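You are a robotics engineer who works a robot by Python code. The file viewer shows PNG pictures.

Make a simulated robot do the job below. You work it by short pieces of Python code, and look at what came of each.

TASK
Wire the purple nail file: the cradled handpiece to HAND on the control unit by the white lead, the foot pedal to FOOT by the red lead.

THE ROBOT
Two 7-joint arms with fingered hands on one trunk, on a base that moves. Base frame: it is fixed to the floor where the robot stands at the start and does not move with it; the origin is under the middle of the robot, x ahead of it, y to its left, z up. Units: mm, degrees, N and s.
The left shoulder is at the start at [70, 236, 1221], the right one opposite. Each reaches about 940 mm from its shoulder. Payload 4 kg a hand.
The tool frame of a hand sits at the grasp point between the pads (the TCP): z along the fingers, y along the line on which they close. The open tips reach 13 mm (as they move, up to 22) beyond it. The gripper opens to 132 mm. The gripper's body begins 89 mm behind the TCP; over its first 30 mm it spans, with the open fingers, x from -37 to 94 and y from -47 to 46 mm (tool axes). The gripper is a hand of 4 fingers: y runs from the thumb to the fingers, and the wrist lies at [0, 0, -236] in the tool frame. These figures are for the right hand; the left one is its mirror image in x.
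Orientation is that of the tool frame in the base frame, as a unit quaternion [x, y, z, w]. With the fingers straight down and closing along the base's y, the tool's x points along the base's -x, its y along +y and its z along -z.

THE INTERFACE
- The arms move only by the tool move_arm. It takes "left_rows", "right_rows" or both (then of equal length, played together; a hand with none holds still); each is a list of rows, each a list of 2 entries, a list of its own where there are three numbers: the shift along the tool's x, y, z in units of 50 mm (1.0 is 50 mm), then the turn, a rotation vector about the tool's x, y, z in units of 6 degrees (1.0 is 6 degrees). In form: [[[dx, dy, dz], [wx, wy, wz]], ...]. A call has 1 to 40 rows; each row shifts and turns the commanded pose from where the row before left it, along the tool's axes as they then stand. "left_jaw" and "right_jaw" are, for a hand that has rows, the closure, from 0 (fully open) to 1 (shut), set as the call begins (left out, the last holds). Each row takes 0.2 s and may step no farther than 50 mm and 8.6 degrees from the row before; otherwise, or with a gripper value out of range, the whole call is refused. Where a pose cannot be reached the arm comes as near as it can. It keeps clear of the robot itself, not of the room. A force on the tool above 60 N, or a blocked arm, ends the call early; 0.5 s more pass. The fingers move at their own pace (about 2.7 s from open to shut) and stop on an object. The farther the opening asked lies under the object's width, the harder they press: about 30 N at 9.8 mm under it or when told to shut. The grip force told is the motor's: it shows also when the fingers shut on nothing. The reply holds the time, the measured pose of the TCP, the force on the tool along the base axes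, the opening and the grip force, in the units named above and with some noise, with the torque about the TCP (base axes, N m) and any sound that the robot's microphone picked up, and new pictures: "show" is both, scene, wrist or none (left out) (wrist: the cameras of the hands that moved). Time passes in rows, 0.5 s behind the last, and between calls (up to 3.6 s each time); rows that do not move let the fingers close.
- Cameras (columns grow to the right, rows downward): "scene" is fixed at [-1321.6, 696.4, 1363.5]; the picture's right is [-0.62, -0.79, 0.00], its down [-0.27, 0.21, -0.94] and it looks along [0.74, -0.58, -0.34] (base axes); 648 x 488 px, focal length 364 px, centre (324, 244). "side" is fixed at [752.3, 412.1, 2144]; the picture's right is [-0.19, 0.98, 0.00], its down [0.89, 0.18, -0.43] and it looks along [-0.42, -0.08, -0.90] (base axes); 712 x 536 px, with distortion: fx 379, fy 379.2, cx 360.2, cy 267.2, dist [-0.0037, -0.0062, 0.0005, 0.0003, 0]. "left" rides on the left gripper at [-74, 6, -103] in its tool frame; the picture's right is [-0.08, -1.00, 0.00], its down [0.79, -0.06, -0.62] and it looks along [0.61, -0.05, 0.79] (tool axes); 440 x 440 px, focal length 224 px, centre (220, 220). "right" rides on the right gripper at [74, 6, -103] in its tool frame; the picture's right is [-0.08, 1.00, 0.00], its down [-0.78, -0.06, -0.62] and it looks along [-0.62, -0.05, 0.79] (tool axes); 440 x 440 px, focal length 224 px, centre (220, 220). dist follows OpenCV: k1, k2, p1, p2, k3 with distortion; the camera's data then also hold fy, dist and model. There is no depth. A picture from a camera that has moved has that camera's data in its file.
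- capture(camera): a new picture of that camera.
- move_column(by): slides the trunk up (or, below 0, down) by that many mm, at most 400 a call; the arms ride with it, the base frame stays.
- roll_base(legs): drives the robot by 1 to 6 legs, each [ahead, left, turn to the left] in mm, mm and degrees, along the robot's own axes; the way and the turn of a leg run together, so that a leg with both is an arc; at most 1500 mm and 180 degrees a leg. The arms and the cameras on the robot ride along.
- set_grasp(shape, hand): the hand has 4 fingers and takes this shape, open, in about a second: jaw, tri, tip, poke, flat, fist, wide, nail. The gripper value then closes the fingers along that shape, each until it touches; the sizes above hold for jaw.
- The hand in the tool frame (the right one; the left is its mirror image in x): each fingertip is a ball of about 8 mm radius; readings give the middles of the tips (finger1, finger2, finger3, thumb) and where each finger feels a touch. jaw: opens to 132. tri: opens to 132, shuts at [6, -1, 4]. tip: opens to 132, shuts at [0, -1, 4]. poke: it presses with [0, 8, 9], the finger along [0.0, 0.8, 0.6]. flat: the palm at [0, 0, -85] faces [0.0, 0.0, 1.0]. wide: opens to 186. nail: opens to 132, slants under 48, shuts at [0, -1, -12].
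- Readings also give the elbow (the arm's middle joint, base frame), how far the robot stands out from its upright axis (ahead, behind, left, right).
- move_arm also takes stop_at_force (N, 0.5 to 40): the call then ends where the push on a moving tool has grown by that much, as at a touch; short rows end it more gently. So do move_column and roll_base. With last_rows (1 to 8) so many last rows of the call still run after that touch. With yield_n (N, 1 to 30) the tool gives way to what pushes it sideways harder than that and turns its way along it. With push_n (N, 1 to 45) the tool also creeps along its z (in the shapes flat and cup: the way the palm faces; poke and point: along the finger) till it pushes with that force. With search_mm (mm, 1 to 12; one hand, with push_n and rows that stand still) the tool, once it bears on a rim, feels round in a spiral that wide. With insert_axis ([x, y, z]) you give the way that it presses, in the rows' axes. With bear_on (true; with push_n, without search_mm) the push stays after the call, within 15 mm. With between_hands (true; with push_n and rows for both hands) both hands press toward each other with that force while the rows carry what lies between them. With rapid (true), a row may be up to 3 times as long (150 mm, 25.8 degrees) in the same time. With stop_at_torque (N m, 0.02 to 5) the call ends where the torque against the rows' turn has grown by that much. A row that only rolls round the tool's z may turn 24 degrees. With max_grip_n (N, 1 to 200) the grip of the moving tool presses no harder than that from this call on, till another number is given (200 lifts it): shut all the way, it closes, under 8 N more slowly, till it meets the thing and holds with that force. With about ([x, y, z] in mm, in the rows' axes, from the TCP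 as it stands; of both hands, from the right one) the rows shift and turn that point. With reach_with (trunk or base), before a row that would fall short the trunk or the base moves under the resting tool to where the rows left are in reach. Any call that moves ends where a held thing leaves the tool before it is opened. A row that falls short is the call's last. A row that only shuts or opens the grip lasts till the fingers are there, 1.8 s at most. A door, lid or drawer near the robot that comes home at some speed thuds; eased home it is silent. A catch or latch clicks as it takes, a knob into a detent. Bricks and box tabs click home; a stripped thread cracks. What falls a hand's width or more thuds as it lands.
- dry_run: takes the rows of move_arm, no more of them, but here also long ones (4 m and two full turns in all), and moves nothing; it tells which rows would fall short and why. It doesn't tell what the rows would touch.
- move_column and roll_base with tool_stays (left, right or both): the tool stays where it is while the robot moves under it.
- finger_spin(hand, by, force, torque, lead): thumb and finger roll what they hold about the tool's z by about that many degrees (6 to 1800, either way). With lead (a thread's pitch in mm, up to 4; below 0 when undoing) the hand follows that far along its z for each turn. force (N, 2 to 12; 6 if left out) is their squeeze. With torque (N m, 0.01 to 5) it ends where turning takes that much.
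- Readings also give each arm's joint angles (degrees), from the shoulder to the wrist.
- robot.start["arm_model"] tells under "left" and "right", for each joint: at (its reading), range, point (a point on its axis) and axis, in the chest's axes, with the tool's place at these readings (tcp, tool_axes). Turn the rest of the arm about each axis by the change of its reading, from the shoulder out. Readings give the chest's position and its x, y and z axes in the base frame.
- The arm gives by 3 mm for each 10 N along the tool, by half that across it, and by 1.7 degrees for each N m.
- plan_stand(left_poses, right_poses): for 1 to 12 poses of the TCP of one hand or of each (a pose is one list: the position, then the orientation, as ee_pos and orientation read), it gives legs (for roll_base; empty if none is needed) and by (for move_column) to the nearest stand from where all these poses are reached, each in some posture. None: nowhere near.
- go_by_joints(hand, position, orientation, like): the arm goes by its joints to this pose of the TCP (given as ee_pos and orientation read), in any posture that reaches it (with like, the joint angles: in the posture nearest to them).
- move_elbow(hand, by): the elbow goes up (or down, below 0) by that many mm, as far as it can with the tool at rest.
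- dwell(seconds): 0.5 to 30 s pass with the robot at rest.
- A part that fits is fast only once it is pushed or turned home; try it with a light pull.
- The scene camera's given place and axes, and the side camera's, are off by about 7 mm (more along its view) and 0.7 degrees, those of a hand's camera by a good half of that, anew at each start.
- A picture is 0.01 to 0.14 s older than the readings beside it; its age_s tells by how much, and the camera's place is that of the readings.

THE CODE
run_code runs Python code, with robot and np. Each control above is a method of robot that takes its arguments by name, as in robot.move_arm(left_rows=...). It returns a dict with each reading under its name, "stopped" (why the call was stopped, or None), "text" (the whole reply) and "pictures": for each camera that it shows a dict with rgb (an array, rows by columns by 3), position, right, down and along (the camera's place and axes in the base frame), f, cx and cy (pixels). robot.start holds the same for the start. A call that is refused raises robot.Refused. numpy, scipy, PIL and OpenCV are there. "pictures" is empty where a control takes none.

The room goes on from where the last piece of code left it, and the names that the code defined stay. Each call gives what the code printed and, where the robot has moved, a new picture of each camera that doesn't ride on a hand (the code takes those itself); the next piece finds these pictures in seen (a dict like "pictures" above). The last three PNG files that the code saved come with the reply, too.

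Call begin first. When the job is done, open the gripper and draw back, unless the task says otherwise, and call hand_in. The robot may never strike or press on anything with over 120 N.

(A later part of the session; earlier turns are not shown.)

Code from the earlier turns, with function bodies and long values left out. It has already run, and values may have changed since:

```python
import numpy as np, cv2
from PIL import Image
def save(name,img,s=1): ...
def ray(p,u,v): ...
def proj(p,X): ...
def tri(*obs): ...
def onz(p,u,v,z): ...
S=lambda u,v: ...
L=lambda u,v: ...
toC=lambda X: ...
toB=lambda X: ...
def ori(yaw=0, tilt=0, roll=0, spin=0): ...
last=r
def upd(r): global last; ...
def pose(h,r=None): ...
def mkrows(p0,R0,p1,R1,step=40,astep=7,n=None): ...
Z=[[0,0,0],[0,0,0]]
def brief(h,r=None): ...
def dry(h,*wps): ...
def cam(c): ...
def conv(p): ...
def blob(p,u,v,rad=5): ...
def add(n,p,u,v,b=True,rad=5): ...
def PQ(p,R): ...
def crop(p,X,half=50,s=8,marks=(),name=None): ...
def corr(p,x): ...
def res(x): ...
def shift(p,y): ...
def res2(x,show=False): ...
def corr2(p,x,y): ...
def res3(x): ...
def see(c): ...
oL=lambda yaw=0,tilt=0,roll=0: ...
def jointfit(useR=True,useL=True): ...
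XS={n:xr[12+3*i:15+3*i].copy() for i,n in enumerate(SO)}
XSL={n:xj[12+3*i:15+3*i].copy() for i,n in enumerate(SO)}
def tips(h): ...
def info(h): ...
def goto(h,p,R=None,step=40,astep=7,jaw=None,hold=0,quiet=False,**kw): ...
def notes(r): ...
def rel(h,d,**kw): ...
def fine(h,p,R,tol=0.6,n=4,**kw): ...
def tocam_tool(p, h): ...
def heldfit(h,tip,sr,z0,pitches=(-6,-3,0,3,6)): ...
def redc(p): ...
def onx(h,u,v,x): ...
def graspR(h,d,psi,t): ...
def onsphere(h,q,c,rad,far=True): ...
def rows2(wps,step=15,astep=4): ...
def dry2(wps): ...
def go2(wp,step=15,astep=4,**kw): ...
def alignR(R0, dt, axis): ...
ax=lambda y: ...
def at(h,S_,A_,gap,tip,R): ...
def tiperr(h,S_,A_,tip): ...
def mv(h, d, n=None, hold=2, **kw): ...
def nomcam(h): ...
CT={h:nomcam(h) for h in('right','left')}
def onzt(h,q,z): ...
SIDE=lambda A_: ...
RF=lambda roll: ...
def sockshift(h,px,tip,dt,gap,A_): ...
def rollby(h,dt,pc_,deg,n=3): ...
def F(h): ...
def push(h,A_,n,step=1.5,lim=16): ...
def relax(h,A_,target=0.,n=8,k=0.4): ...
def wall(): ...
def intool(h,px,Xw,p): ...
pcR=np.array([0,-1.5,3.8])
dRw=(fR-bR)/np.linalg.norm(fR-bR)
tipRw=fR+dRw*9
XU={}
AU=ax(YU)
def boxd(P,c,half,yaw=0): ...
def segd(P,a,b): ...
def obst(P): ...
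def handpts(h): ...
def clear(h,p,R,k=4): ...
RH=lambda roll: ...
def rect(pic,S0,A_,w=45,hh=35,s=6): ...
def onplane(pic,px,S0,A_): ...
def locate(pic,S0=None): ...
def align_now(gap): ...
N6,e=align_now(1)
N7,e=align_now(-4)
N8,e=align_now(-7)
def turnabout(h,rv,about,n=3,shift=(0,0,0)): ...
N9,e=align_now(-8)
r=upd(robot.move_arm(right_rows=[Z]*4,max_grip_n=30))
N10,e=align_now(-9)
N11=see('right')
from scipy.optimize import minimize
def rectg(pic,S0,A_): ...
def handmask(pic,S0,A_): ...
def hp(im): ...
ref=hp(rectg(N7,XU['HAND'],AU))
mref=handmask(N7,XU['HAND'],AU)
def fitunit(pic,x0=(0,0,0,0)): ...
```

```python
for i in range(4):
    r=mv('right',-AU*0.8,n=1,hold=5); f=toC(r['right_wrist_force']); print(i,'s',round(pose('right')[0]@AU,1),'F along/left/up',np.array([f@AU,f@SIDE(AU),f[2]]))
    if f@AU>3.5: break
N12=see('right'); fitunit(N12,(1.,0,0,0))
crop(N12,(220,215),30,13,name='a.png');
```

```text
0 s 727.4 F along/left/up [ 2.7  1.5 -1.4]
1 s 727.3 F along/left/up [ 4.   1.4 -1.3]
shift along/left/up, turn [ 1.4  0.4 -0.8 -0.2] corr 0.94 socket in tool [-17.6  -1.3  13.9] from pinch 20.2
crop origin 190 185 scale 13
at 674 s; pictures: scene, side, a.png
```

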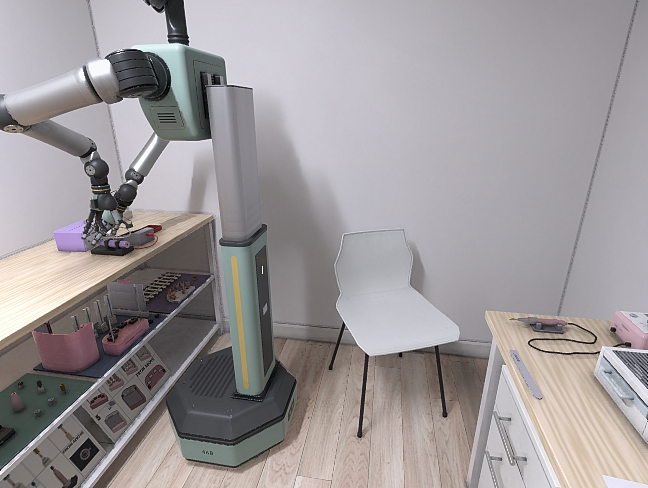

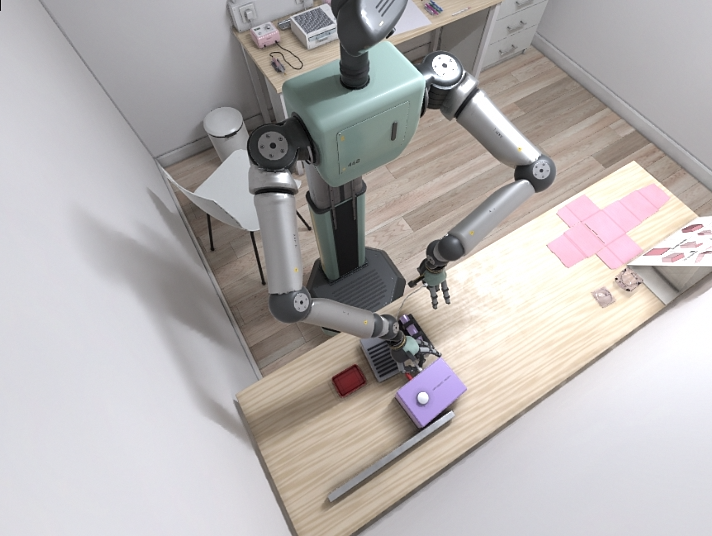

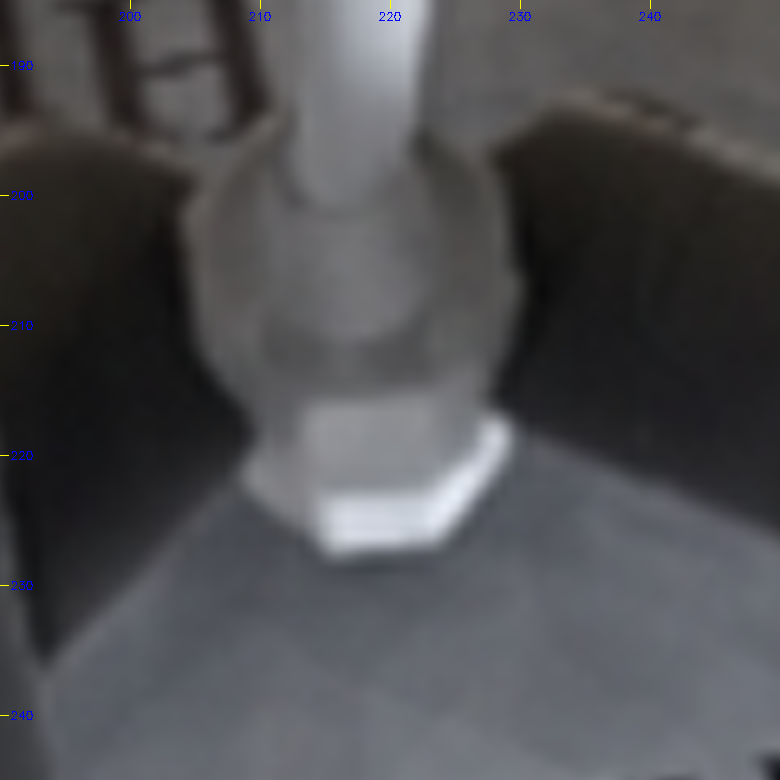

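```python
mv('right',AU*1.5+np.array([0,0,-0.4])+SIDE(AU)*0.4,n=1,hold=4); print(F('right'))
relax('right',AU,0.)
r=upd(robot.move_arm(right_rows=[Z]*6,right_jaw=0.88)); notes(r); brief('right'); print(r['right_touch'], r['right_fingertips'])
r=mv('right',np.array([0,0,14.])-AU*4,n=5,hold=2,stop_at_force=4); brief('right'); print(r['right_touch'])
N13=see('right'); Image.fromarray(cv2.resize(N13['rgb'],None,fx=2,fy=2,interpolation=cv2.INTER_CUBIC)).save('b.png')
```

```text
[0.9 2.3 0.1]
  relax right F [ 0.2 -0.5 -1. ] s 727.5
right t 679.0 p [721.4  76.6 844.5] z [0.542, 0.232, -0.807] y [-0.157, 0.972, 0.174] F [-0.9  0.4  0.3] T [-0.0, 0.01, 0.02] open 17.7 gf 0.0 elb [ 478.4 -197.1 1301.2] stop None
[None, None, None, [-0.1, -8.4, 2.4]] [[22.1, 78.2, 2.6], [0.1, 12.7, 4.2], [-21.9, 77.7, 3.4], [0.3, -16.9, 1.6]]
right t 681.1 p [719.2  74.  856.8] z [0.542, 0.232, -0.807] y [-0.157, 0.972, 0.174] F [-0.5  0.5  0.4] T [-0.03, 0.01, 0.0] open 16.1 gf 0.1 elb [ 478.7 -201.4 1311.3] stop None
Traceback (most recent call last):
  File "code116", line 4, in <module>
    r=mv('right',np.array([0,0,14.])-AU*4,n=5,hold=2,stop_at_force=4); brief('right'); print(r['right_touch'])
                                                                                             ~^^^^^^^^^^^^^^^
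KeyError: 'right_touch'
at 681 s; pictures: scene, side
```

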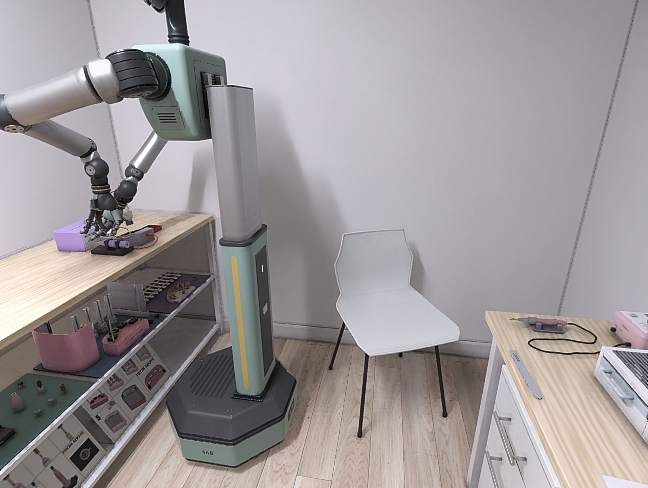

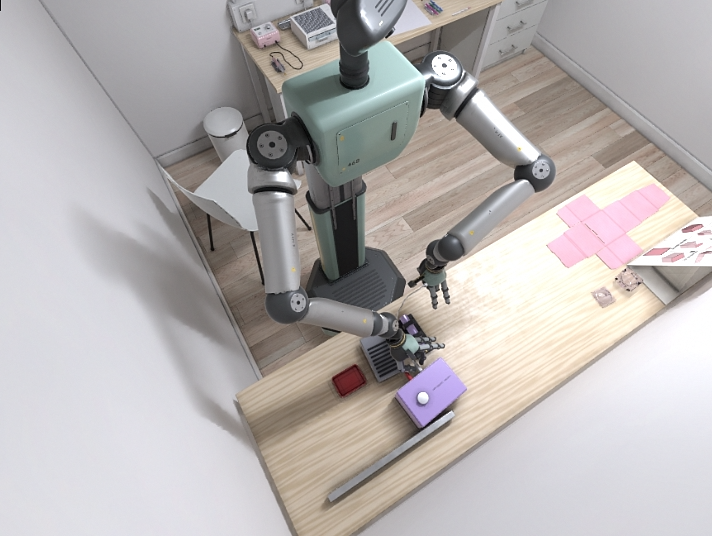

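```python
N13=see('right'); Image.fromarray(cv2.resize(N13['rgb'],None,fx=2,fy=2,interpolation=cv2.INTER_CUBIC)).save('a.png')
r=mv('right',[0,0,75.],n=8,hold=1,stop_at_force=4); brief('right'); print(last['right_fingertips'])
print(dry('right',(np.array([745,70,935.]),ori(5,-8,0))))
```

```text
right t 685.2 p [717.3  75.8 932.7] z [0.542, 0.232, -0.807] y [-0.157, 0.972, 0.174] F [-0.2  0.2  0.6] T [-0.01, -0.03, 0.02] open 16.1 gf 0.0 elb [ 482.5 -232.5 1354.7] stop None
[[23.1, 103.0, -12.6], [0.1, 15.2, 5.3], [-22.9, 102.3, -11.4], [0.0, -17.3, 3.0]]
every row is in reach
right fingertips at the last pose, as now bent (base frame): [[414.0, 608.0, 951.0], [492.0, 563.0, 930.0], [445.0, 641.0, 944.0], [516.0, 542.0, 932.0]]
None
at 685 s; pictures: scene, side, a.png
```

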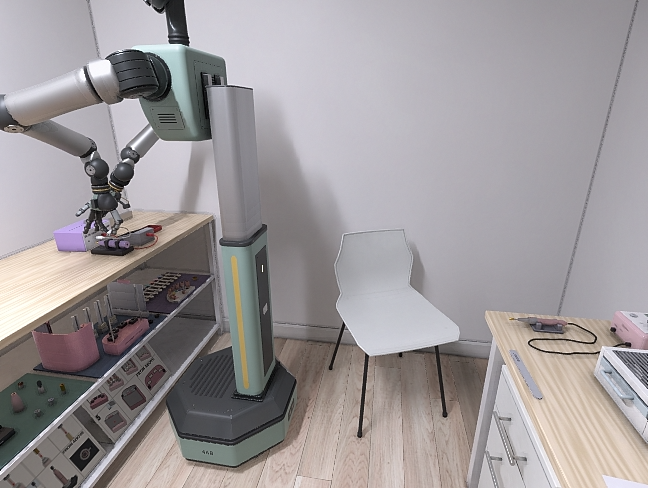

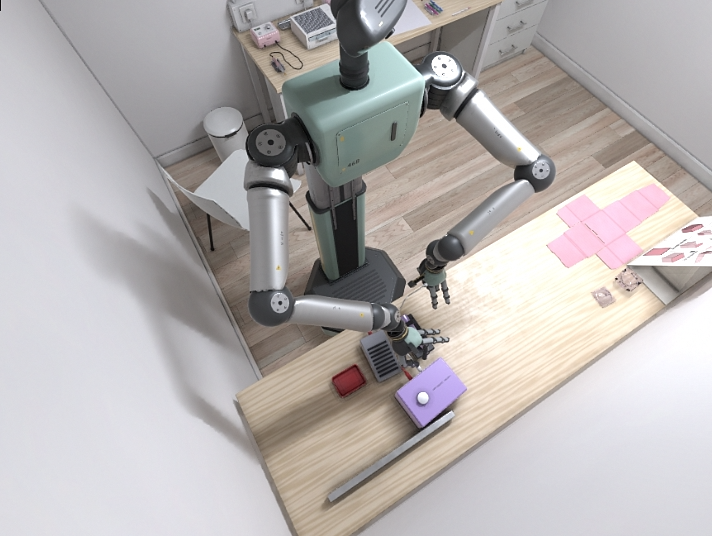

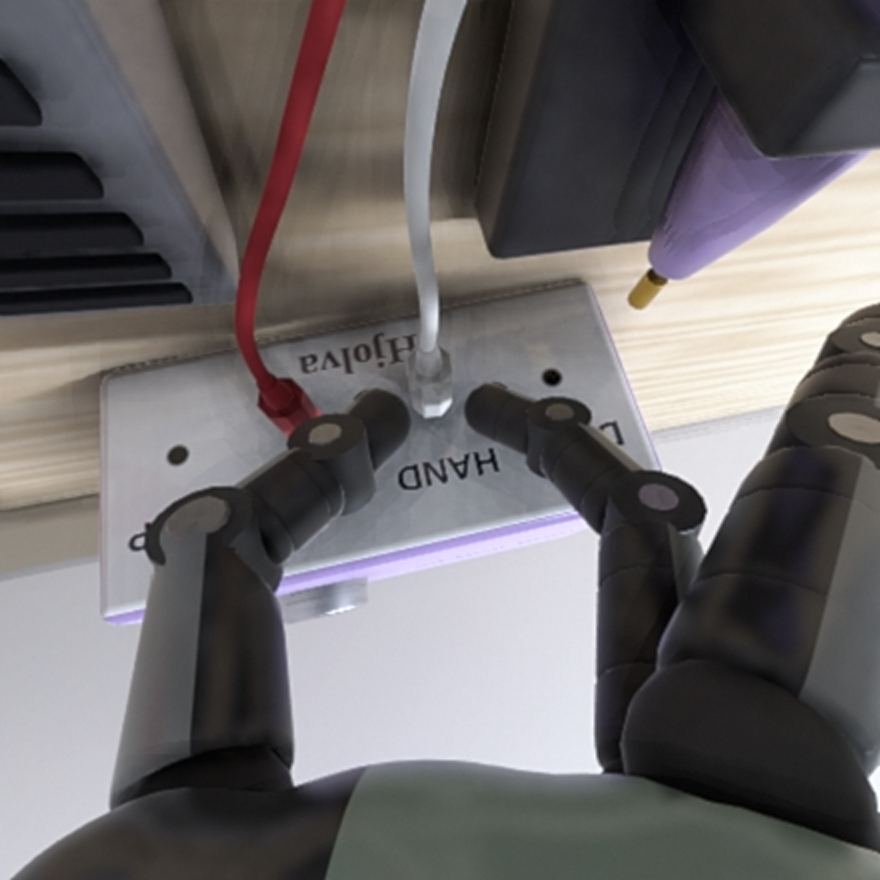

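```python
dry('right',(np.array([742,90,930.]),ori(95,0,0)))
goto('right',np.array([742,90,930.]),ori(95,0,0),hold=3); wall()
N14=see('right'); print(N14['position'])
Image.fromarray(cv2.resize(N14['rgb'],None,fx=2,fy=2,interpolation=cv2.INTER_CUBIC)).save('a.png')
crop(N14,np.array([738,55,845.]),50,9,name='b.png');
```

```text
every row is in reach
right fingertips at the last pose, as now bent (base frame): [[436.0, 475.0, 943.0], [478.0, 555.0, 925.0], [402.0, 507.0, 942.0], [500.0, 579.0, 927.0]]
right t 688.9 p [742.2  90.3 929.7] z [-0.002, 0.004, -1.0] y [-0.996, -0.088, 0.001] F [ 0.5 -0.2  0.1] T [-0.02, 0.01, -0.01] open 16.1 gf 0.0 elb [ 537.4  -52.5 1393.6] stop None
  right extent v -137
[ 742.3   14.6 1033. ]
crop origin 175 59 scale 9
at 689 s; pictures: scene, side, a.png, b.png
```

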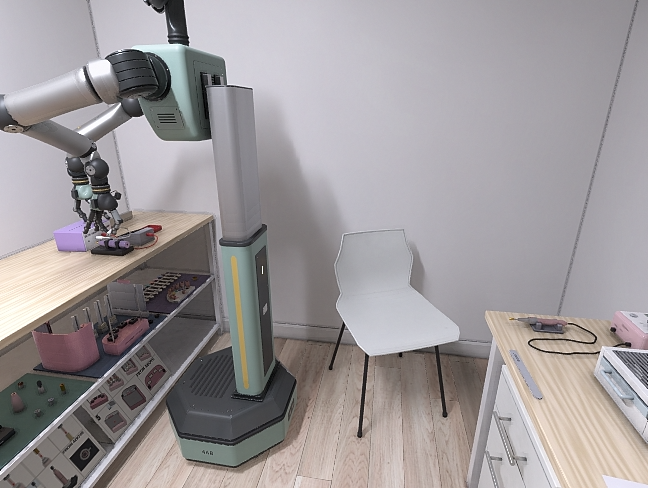

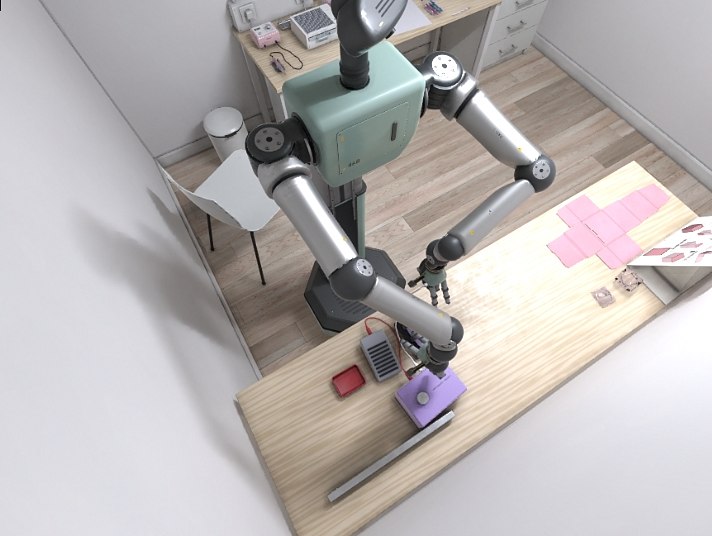

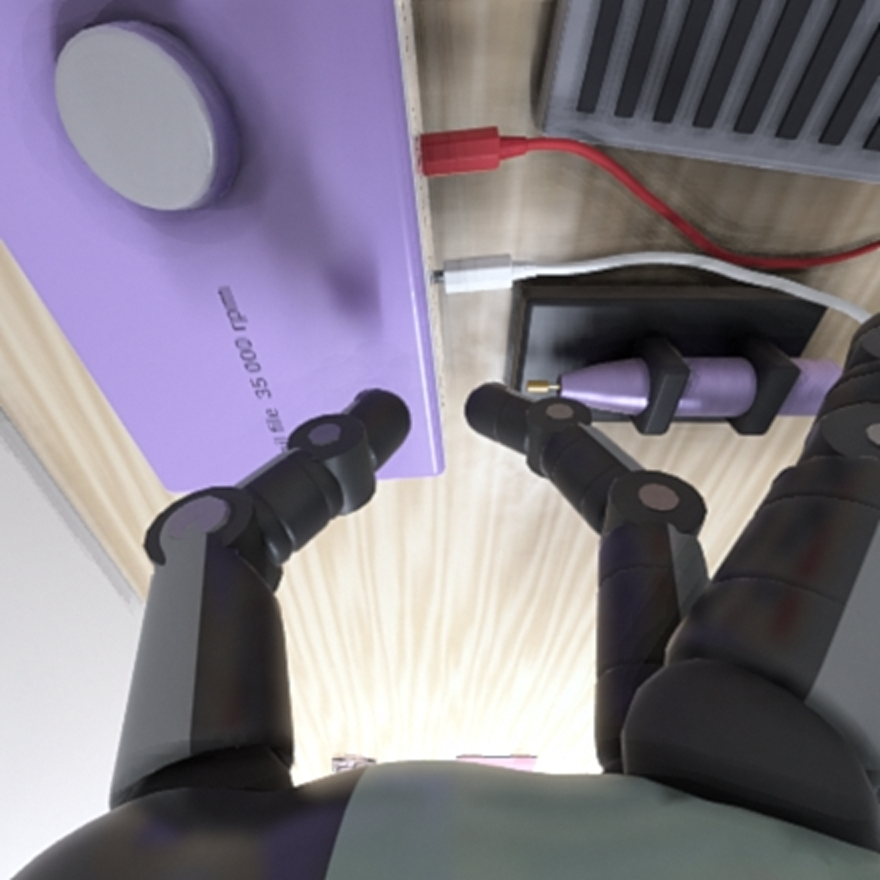

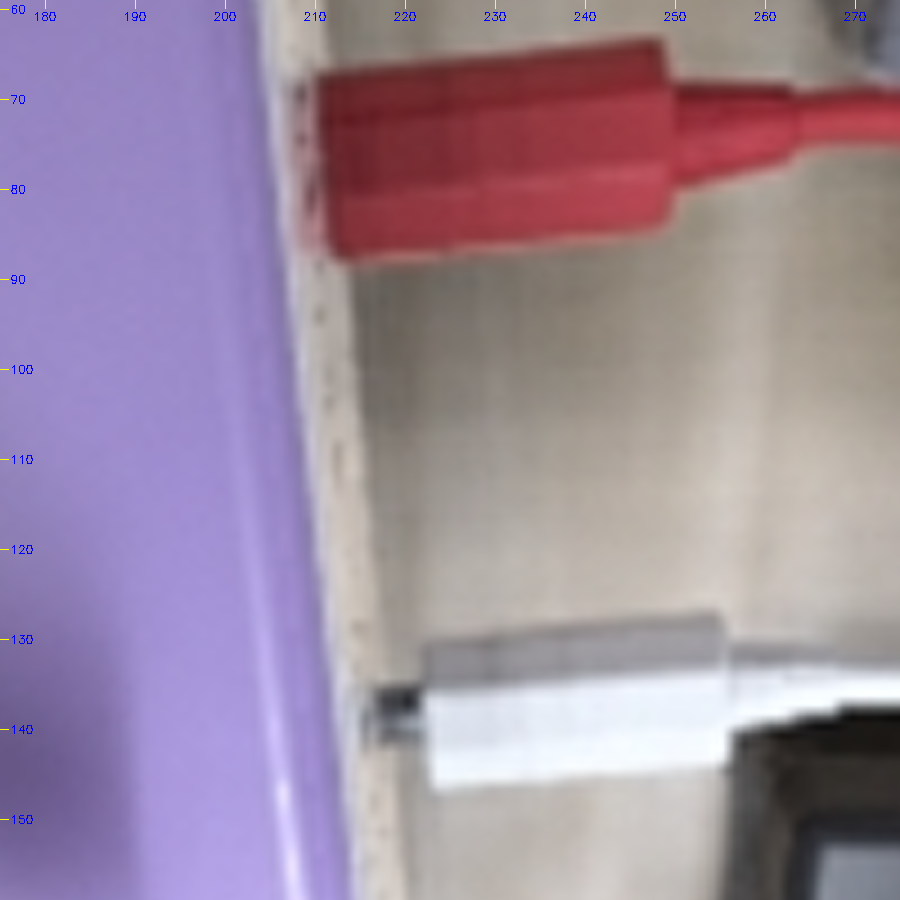

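```python
for n,q in dict(front=(222.6,138.3),back=(255.8,135.3),sock=(215.8,138.8),rfront=(211.2,77.7),rback=(249.3,74.2),e1=(240,128.2),e2=(240,145.2)).items(): print(n,onz(N14,*q,842) if onz.__code__.co_argcount==4 else onz(N14,q,842))
Xf=onz(N14,222.6,138.3,842) if onz.__code__.co_argcount==4 else onz(N14,(222.6,138.3),842)
Xb=onz(N14,255.8,135.3,842) if onz.__code__.co_argcount==4 else onz(N14,(255.8,135.3),842)
crop(N13,(215,192),30,13,name='a.png',marks=[Xf,Xb]); crop(N12,(218,212),30,13,name='b.png',marks=[Xf,Xb]);
for n in (N12,N13): print([round(float((X-n['position'])@n['along']),1) for X in (Xf,Xb)])
```

```text
front [739.6  78.2 842. ]
back [711.8  75.6 842. ]
sock [745.3  78.6 842. ]
rfront [748.3  34.7 842. ]
rback [720.9  32.5 842. ]
e1 [725.4  69.9 842. ]
e2 [724.5  84.  842. ]
crop origin 185 162 scale 13
crop origin 188 182 scale 13
[144.4, 117.7]
[150.4, 123.8]
at 689 s; pictures: a.png, b.png
```

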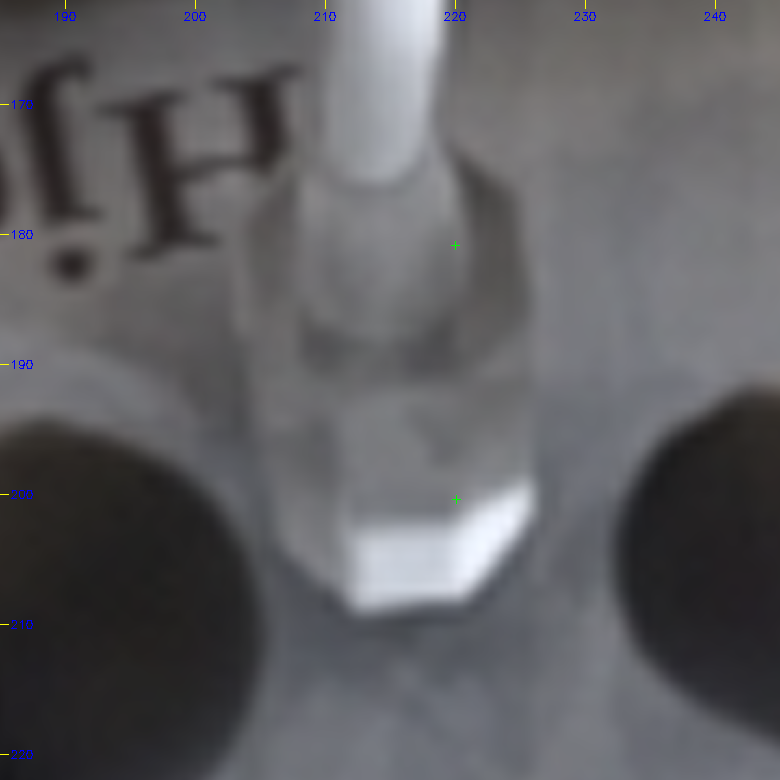

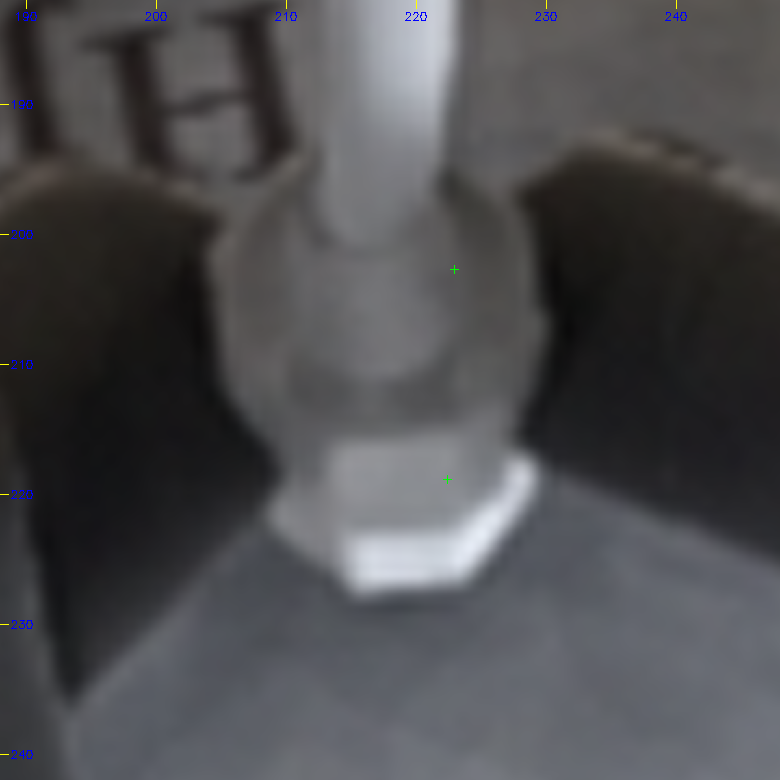

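```python
dry('left',(np.array([512,150,915.]),oL(0,20,-20)))
goto('left',np.array([512,150,915.]),oL(0,20,-20),step=20,astep=6,hold=3,stop_at_force=3)
M1=see('left'); 
Image.fromarray(cv2.resize(M1['rgb'],None,fx=2,fy=2,interpolation=cv2.INTER_CUBIC)).save('a.png')
crop(M1,(217,205),35,12,name='b.png'); print(last['left_touch'],last['left_fingertips'])
N15=see('right'); Image.fromarray(cv2.resize(N15['rgb'],None,fx=2,fy=2,interpolation=cv2.INTER_CUBIC)).save('c.png')
```

```text
every row is in reach
left fingertips at the last pose, as now bent (base frame): [[315.0, 387.0, 932.0], [285.0, 451.0, 915.0], [347.0, 414.0, 953.0], [269.0, 468.0, 909.0]]
left t 693.5 p [514.5 150.8 916.2] z [0.338, -0.321, -0.884] y [0.009, -0.939, 0.344] F [ 0.1  0.  -0.3] T [0.01, 0.01, -0.01] open 10.1 gf 19.7 elb [ 511.7  496.6 1342.8] stop None
crop origin 182 170 scale 12
[None, [-0.1, 5.2, 4.5], None, [-0.4, -8.2, 3.2]] [[-22.8, 78.3, 3.6], [0.0, 8.7, 4.5], [22.8, 87.3, 0.1], [-0.5, -15.1, 2.1]]
at 694 s; pictures: scene, side, a.png, b.png, c.png
```

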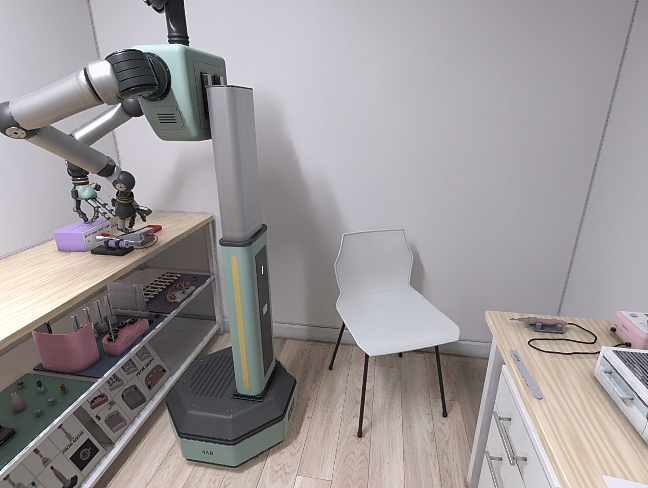

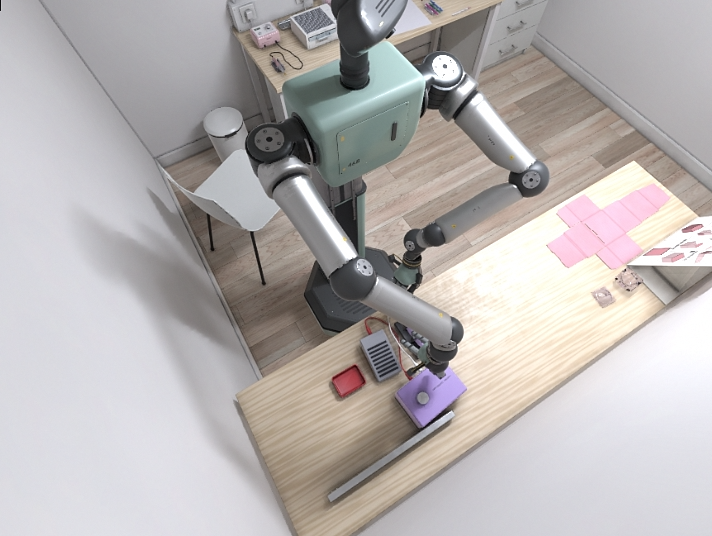

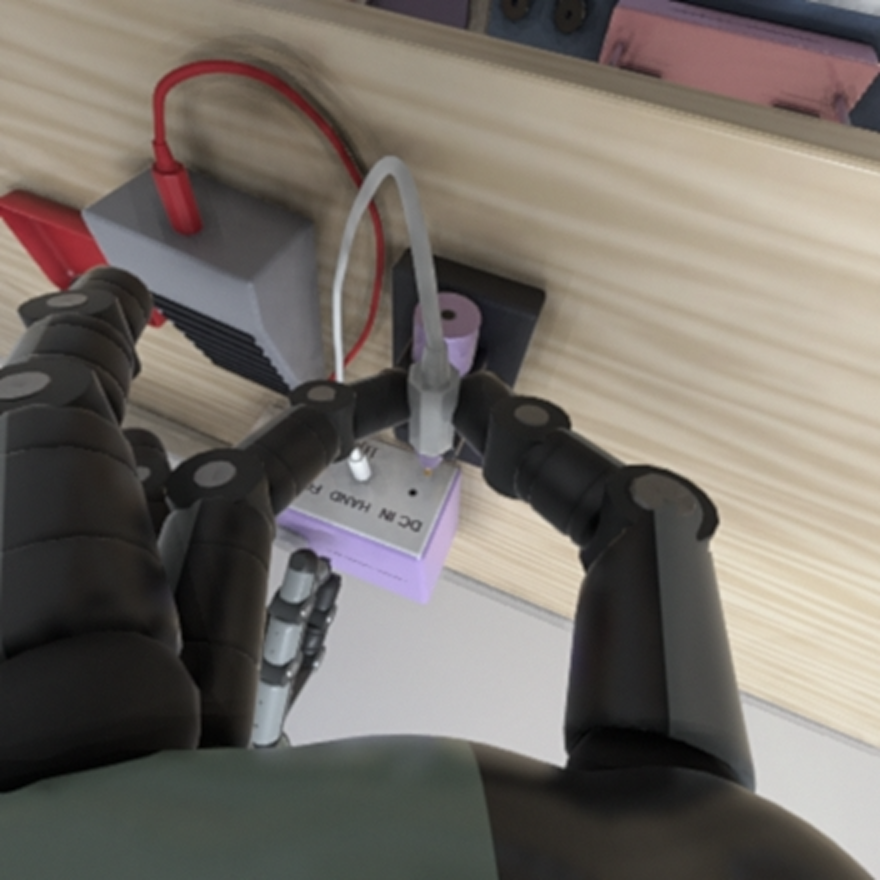

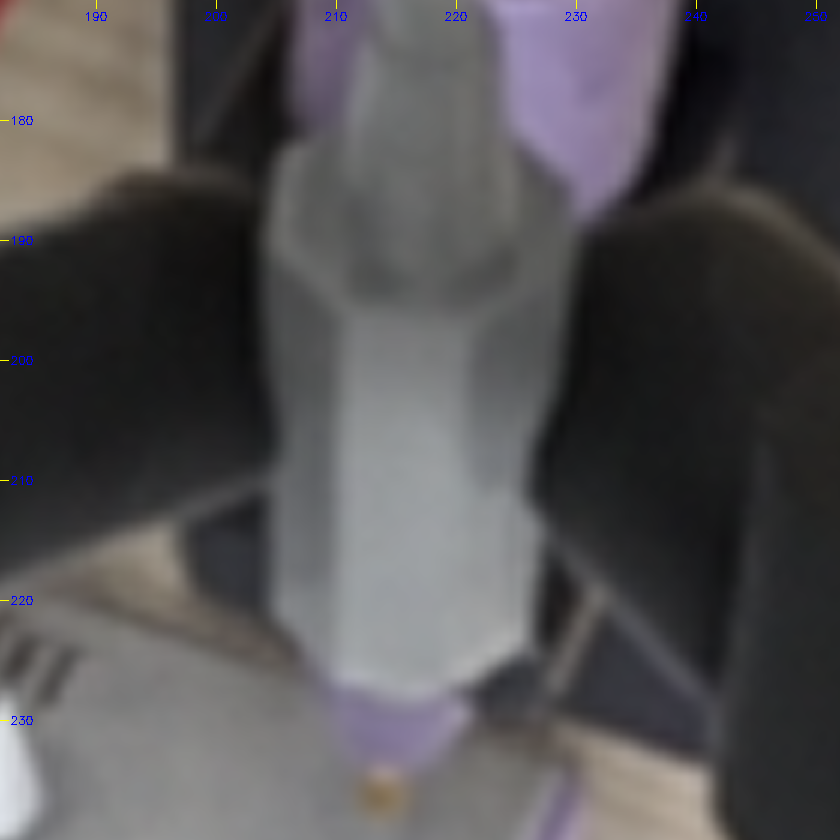

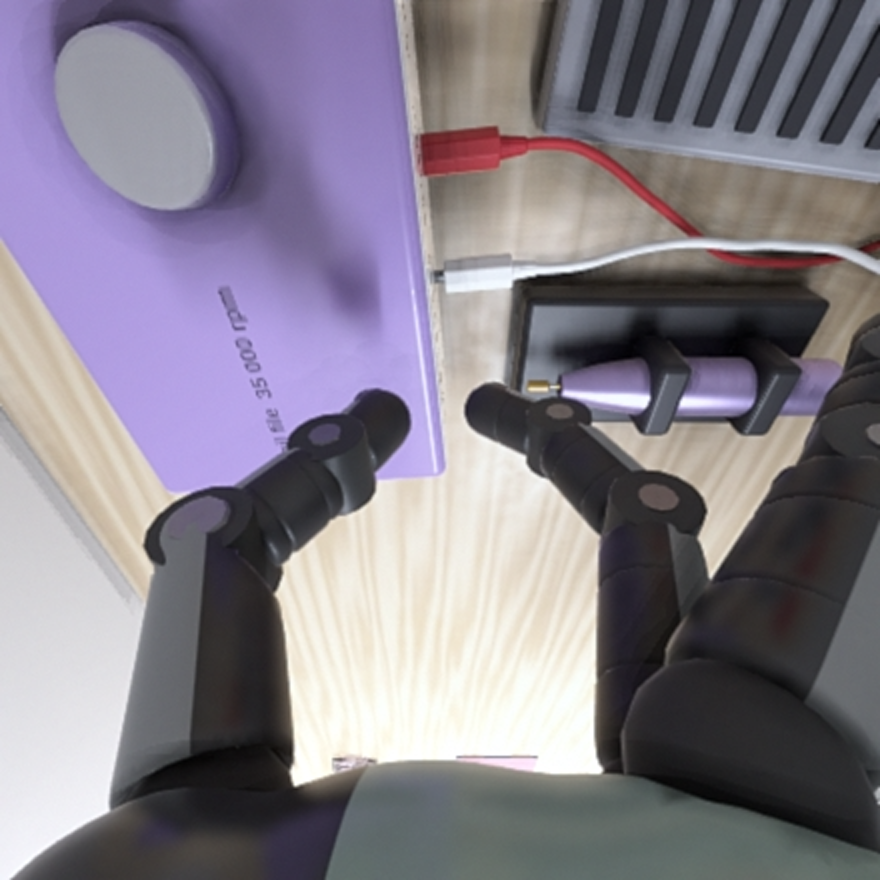

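```python
Rv=ori(125,12,0); pv=np.array([622,55,935.])
print('cam',pv+Rv@CT['right']['position']); dry('right',(pv,Rv))
goto('right',pv,Rv,step=30,hold=3,jaw=0.3,stop_at_force=None) if False else goto('right',pv,Rv,step=25,hold=4,jaw=0.45)
wall(); print(tips('right'),tips('left'))
N16=see('right'); M2=see('left'); pL,RL=pose('left')
Image.fromarray(cv2.resize(N16['rgb'],None,fx=2,fy=2,interpolation=cv2.INTER_CUBIC)).save('a.png')
crop(N16,pL+np.array([10,0,0]),40,11,name='b.png',marks=[pL+RL@np.array([0,-1.5,3.6])]);
```

```text
cam [ 670.3  -25.7 1020. ]
every row is in reach
right fingertips at the last pose, as now bent (base frame): [[425.0, 353.0, 943.0], [419.0, 445.0, 930.0], [381.0, 364.0, 951.0], [426.0, 476.0, 932.0]]
right t 695.6 p [621.4  55.  934.9] z [-0.12, 0.17, -0.978] y [-0.821, -0.571, 0.001] F [-0.1  0.5  0.4] T [0.01, 0.01, -0.01] open 72.4 gf 0.1 elb [ 523.3 -177.1 1422.4] stop None
  right extent v -259
[[551.2 -24.5 942.6]
 [584.5  31.2 929.8]
 [526.   13.1 951. ]
 [657.8  82.  930.5]] [[495.   73.1 932.9]
 [516.1 140.9 915.2]
 [536.8  71.4 953.4]
 [514.6 164.  909. ]]
crop origin 210 237 scale 11
at 696 s; pictures: scene, side, a.png, b.png
```

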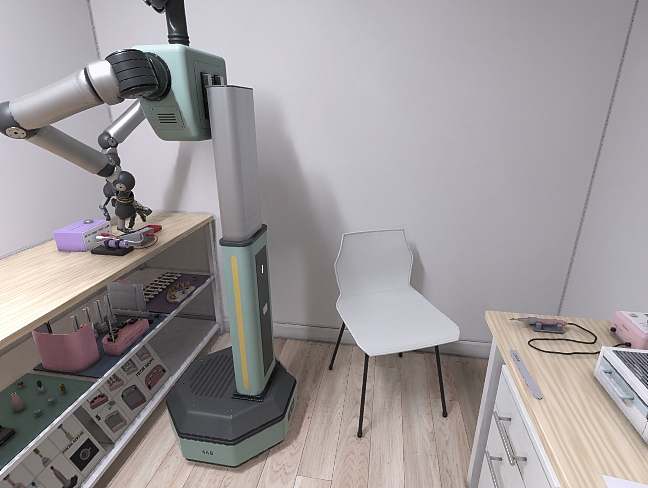

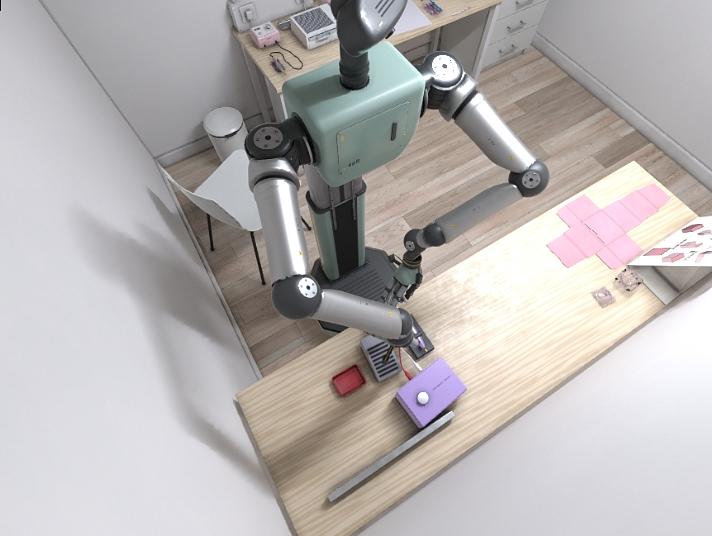

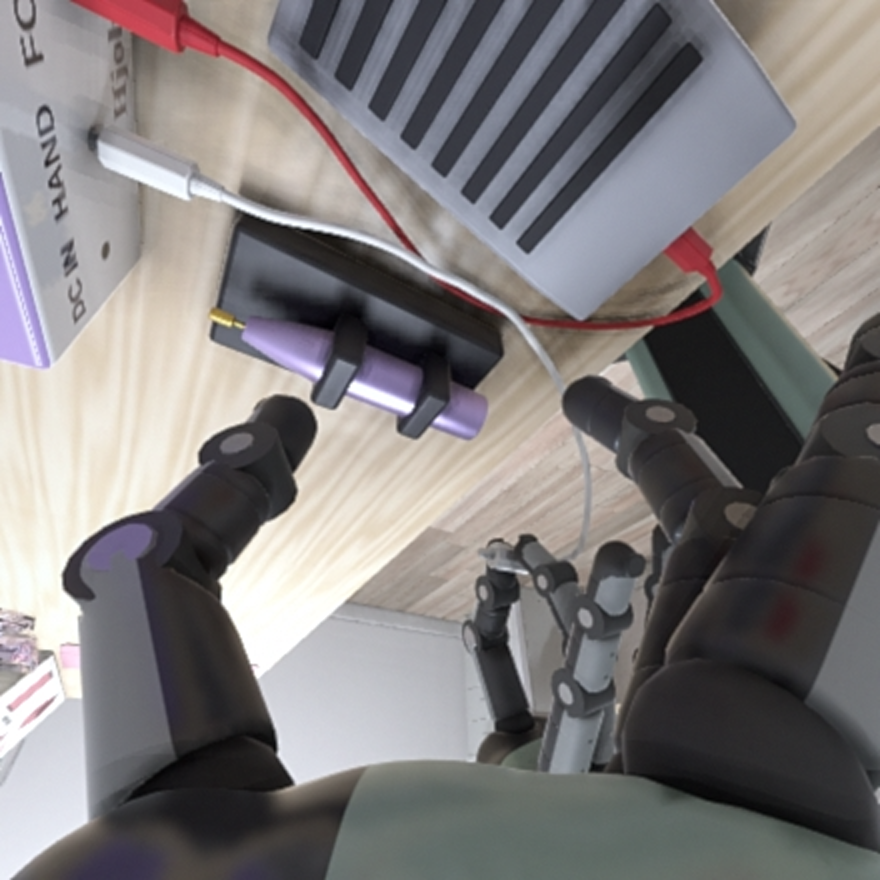

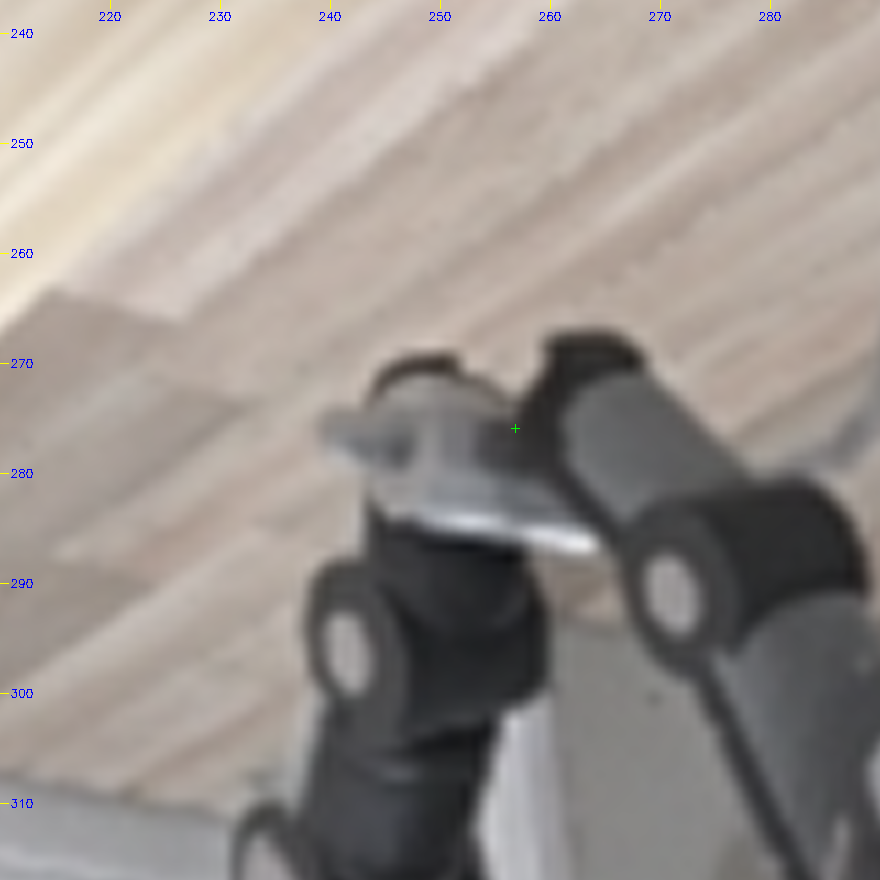

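```python
tl=tips('left'); print([proj(N16,t) for t in tl])
def tri2(p1,q1,p2,q2):
    o1,d1=ray(p1,*q1); o2,d2=ray(p2,*q2); d1/=np.linalg.norm(d1); d2/=np.linalg.norm(d2)
    t=np.linalg.lstsq(np.c_[d1,-d2],o2-o1,rcond=None)[0]; return o1+d1*t[0],o2+d2*t[1]
a,b=tri2(M2,(215.7,218.5),N16,(246.5,277.8)); print('front',a,b,'tool',RL.T@(a-pL))
pcL=np.array([0,-1.5,3.6])
for dist in (12,14,16,18,20):
    f=onsphere('left',(215.7,218.5),pcL,dist); d=(f-pcL)/dist; back=f-28*d
    print(dist,'dir',d.round(3),'slant',round(np.degrees(np.arcsin(d[2])),1),'back px',proj(CT['left'],back),'pinch px',proj(CT['left'],pcL),'right px front/tip12',proj(N16,pL+RL@f),proj(N16,pL+RL@(f+12*d)))
crop(M2,(217,200),32,13,name='a.png');
```

```text
[array([334.7, 267.6]), array([262.5, 274.6]), array([307.7, 279.3]), array([250.3, 277.8])]
front [528.2 151.9 916.1] [528.8 152.8 916.8] tool [13.  -1.1  4.3]
12 dir [ 1.   0.  -0.2] slant -10.4 back px [220.6 172.2] pinch px [217.7 199.8] right px front/tip12 [248.7 279.5] [240.1 283.3]
14 dir [1. 0. 0.] slant 2.6 back px [220.  178.3] pinch px [217.7 199.8] right px front/tip12 [246.6 277.2] [237.3 278.3]
16 dir [1.  0.  0.2] slant 10.4 back px [219.4 183.3] pinch px [217.7 199.8] right px front/tip12 [244.9 275.3] [235.3 274.7]
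18 dir [1.  0.  0.3] slant 15.8 back px [219.  187.5] pinch px [217.7 199.8] right px front/tip12 [243.3 273.5] [233.7 271.9]
20 dir [ 0.9 -0.   0.3] slant 19.9 back px [218.6 190.9] pinch px [217.7 199.8] right px front/tip12 [241.8 271.9] [232.3 269.4]
crop origin 185 168 scale 13
at 696 s; pictures: a.png
```

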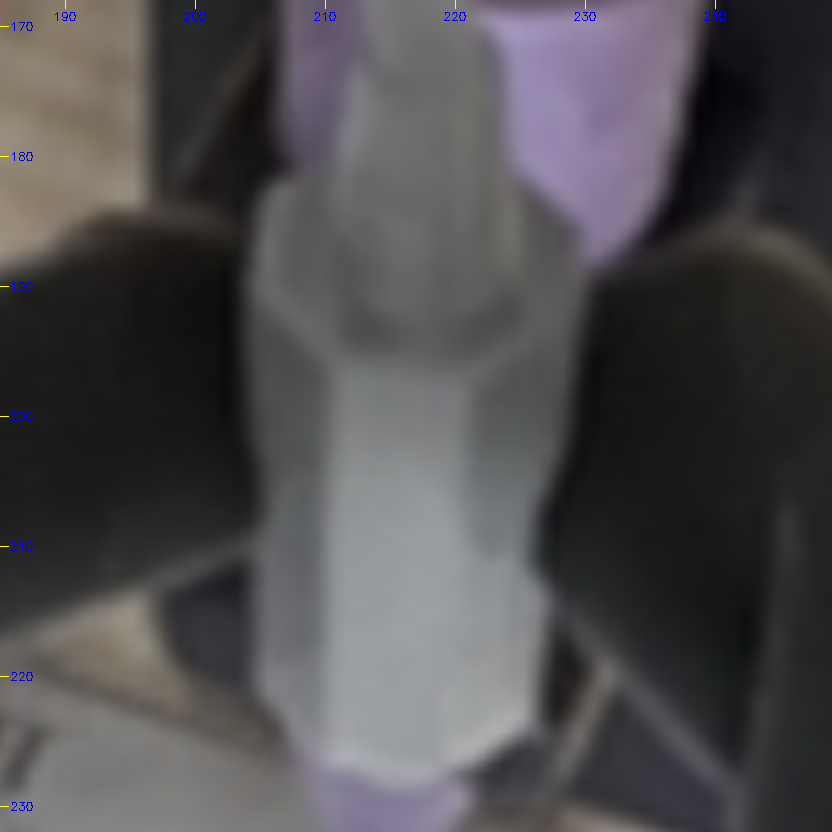

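```python
c=CT['left']
def unp(q,depth):
    o,d=ray(c,*q); return o+d*depth/(d@c['along'])
fT=unp((215.4,227.7),139-3.9); bT=unp((216.3,196.2),139-22.5-3.9); print(fT,bT,np.linalg.norm(fT-bT))
dLw=(fT-bT)/np.linalg.norm(fT-bT); print(dLw.round(3),np.degrees(np.arcsin(dLw[2])))
frontL=unp((215.5,219.2),139); tipLw=frontL+9*dLw; print(frontL,tipLw,'axis at x=0',frontL-dLw*frontL[0]/dLw[0])
AH=ax(-0.3); print(XS['HP'],XSL['HP'])
# socket of the handpiece in the left pictures
crop(M2,(224,158),20,14,name='a.png')
print('HP by M1,M2',[onplane(m,(224.3,157.2),XSL['HP'],AH) for m in (M1,M2)], proj(M2,XSL['HP']))
LH=lambda roll: alignR(oL(-0.3,16,roll),dLw,AH)
for roll in (-15,-20,-25):
    for gap in (15,0,-9):
        R=LH(roll); p=at('left',XSL['HP'],AH,gap,tipLw,R); print(roll,gap,p,'idle',p+R@np.array([-23,78,4]),p+R@np.array([23,78,4]),clear('left',p,R))
```

```text
[17.8 -1.4  0.1] [-9.2 -0.2 -7.2] 27.997355318387225
[ 1.  -0.   0.3] 15.139331865191956
[16.2 -1.3  6.4] [24.9 -1.7  8.7] axis at x=0 [ 0.  -0.6  2. ]
[550.4 130.9 841.4] [549.6 131.5 841.4]
crop origin 204 138 scale 14
HP by M1,M2 [array([549.6, 131.1, 841.2]), array([549.6, 131. , 841.3])] [224.8 157.4]
-15 15 [508.3 131.6 843.4] idle [483.3  54.9 853.8] [527.7  55.8 865.9] [(20.5, 'frontnail', 'pedal'), (20.7, 'front', 'pedal'), (33.1, 'thumb', 'hp'), (34.1, 'mid', 'hp')]
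-15 0 [523.3 131.6 843.4] idle [498.3  54.8 853.8] [542.7  55.8 865.9] [(7.5, 'frontnail', 'pedal'), (10.4, 'front', 'pedal'), (18.7, 'thumb', 'hp'), (19.4, 'mid', 'hp')]
-15 -9 [532.3 131.5 843.4] idle [507.3  54.7 853.8] [551.7  55.7 865.9] [(5.1, 'frontnail', 'pedal'), (8.1, 'front', 'pedal'), (10.3, 'thumb', 'hp'), (10.8, 'mid', 'hp')]
-20 15 [508.3 131.8 843.3] idle [483.3  56.2 860.4] [527.7  58.3 872.4] [(22.6, 'frontnail', 'pedal'), (24.5, 'front', 'pedal'), (33.1, 'thumb', 'hp'), (34.1, 'mid', 'hp')]
-20 0 [523.3 131.7 843.3] idle [498.3  56.2 860.4] [542.7  58.2 872.4] [(11.8, 'frontnail', 'pedal'), (15.9, 'front', 'pedal'), (18.7, 'thumb', 'hp'), (19.4, 'mid', 'hp')]
-20 -9 [532.3 131.7 843.3] idle [507.3  56.1 860.4] [551.7  58.1 872.4] [(10.3, 'frontnail', 'pedal'), (10.3, 'thumb', 'hp'), (10.8, 'mid', 'hp'), (14.2, 'front', 'pedal')]
-25 15 [508.3 132.  843.3] idle [483.3  58.2 866.9] [527.7  61.3 878.7] [(26.7, 'frontnail', 'pedal'), (29.4, 'front', 'pedal'), (33.1, 'thumb', 'hp'), (34.1, 'mid', 'hp')]
-25 0 [523.3 131.9 843.3] idle [498.3  58.1 866.9] [542.7  61.2 878.7] [(18.1, 'frontnail', 'pedal'), (18.7, 'thumb', 'hp'), (19.4, 'mid', 'hp'), (22.2, 'front', 'pedal')]
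-25 -9 [532.3 131.9 843.3] idle [507.3  58.1 866.9] [551.7  61.1 878.7] [(10.3, 'thumb', 'hp'), (10.8, 'mid', 'hp'), (17.1, 'frontnail', 'pedal'), (18.0, 'thumb', 'cradle')]
at 696 s; pictures: a.png
```

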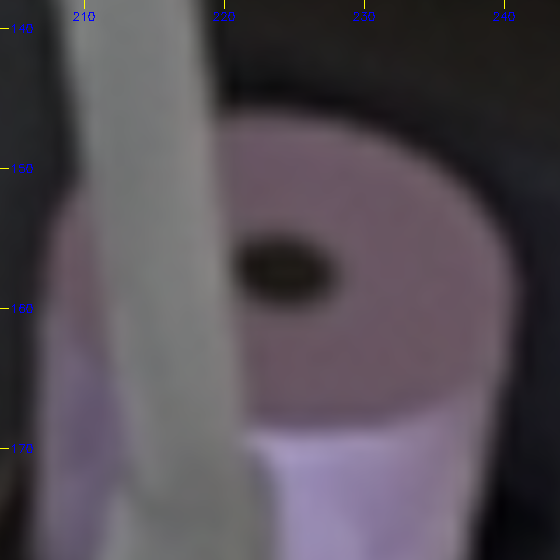

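```python
frontL=unp((215.5,219.2),137.3); tipLw=frontL+9*dLw; SH=np.array([549.8,131.0,841.3])
R=LH(-20); p=at('left',SH,AH,15,tipLw,R)
goto('left',p+np.array([0,0,30]),R,step=12,hold=1,stop_at_force=3)
goto('left',p,R,step=8,hold=3,stop_at_force=3); tiperr('left',SH,AH,tipLw)
M3=see('left'); N17=see('right'); pL,RL=pose('left')
Image.fromarray(cv2.resize(N17['rgb'],None,fx=2,fy=2,interpolation=cv2.INTER_CUBIC)).save('a.png')
crop(N17,SH-AH*10,30,14,name='b.png',marks=[SH,pL+RL@tipLw,pL+RL@frontL]);
Image.fromarray(cv2.resize(M3['rgb'],None,fx=2,fy=2,interpolation=cv2.INTER_CUBIC)).save('c.png')
```

```text
left t 698.1 p [507.6 131.3 873.1] z [0.262, -0.346, -0.901] y [-0.056, -0.937, 0.344] F [-0.2 -0.1  0.3] T [0.03, 0.01, 0.0] open 10.1 gf 19.6 elb [ 500.   481.5 1308.6] stop None
left t 700.1 p [510.6 130.3 842.3] z [0.259, -0.337, -0.905] y [-0.044, -0.94, 0.337] F [-0.5 -0.7 -1.3] T [-0.03, -0.0, 0.0] open 10.1 gf 19.8 elb [ 496.4  472.6 1290.9] stop None
  tip along/left/up [-14.2  -0.6  -0.1]
crop origin 213 180 scale 14
at 700 s; pictures: scene, side, a.png, b.png, c.png
```

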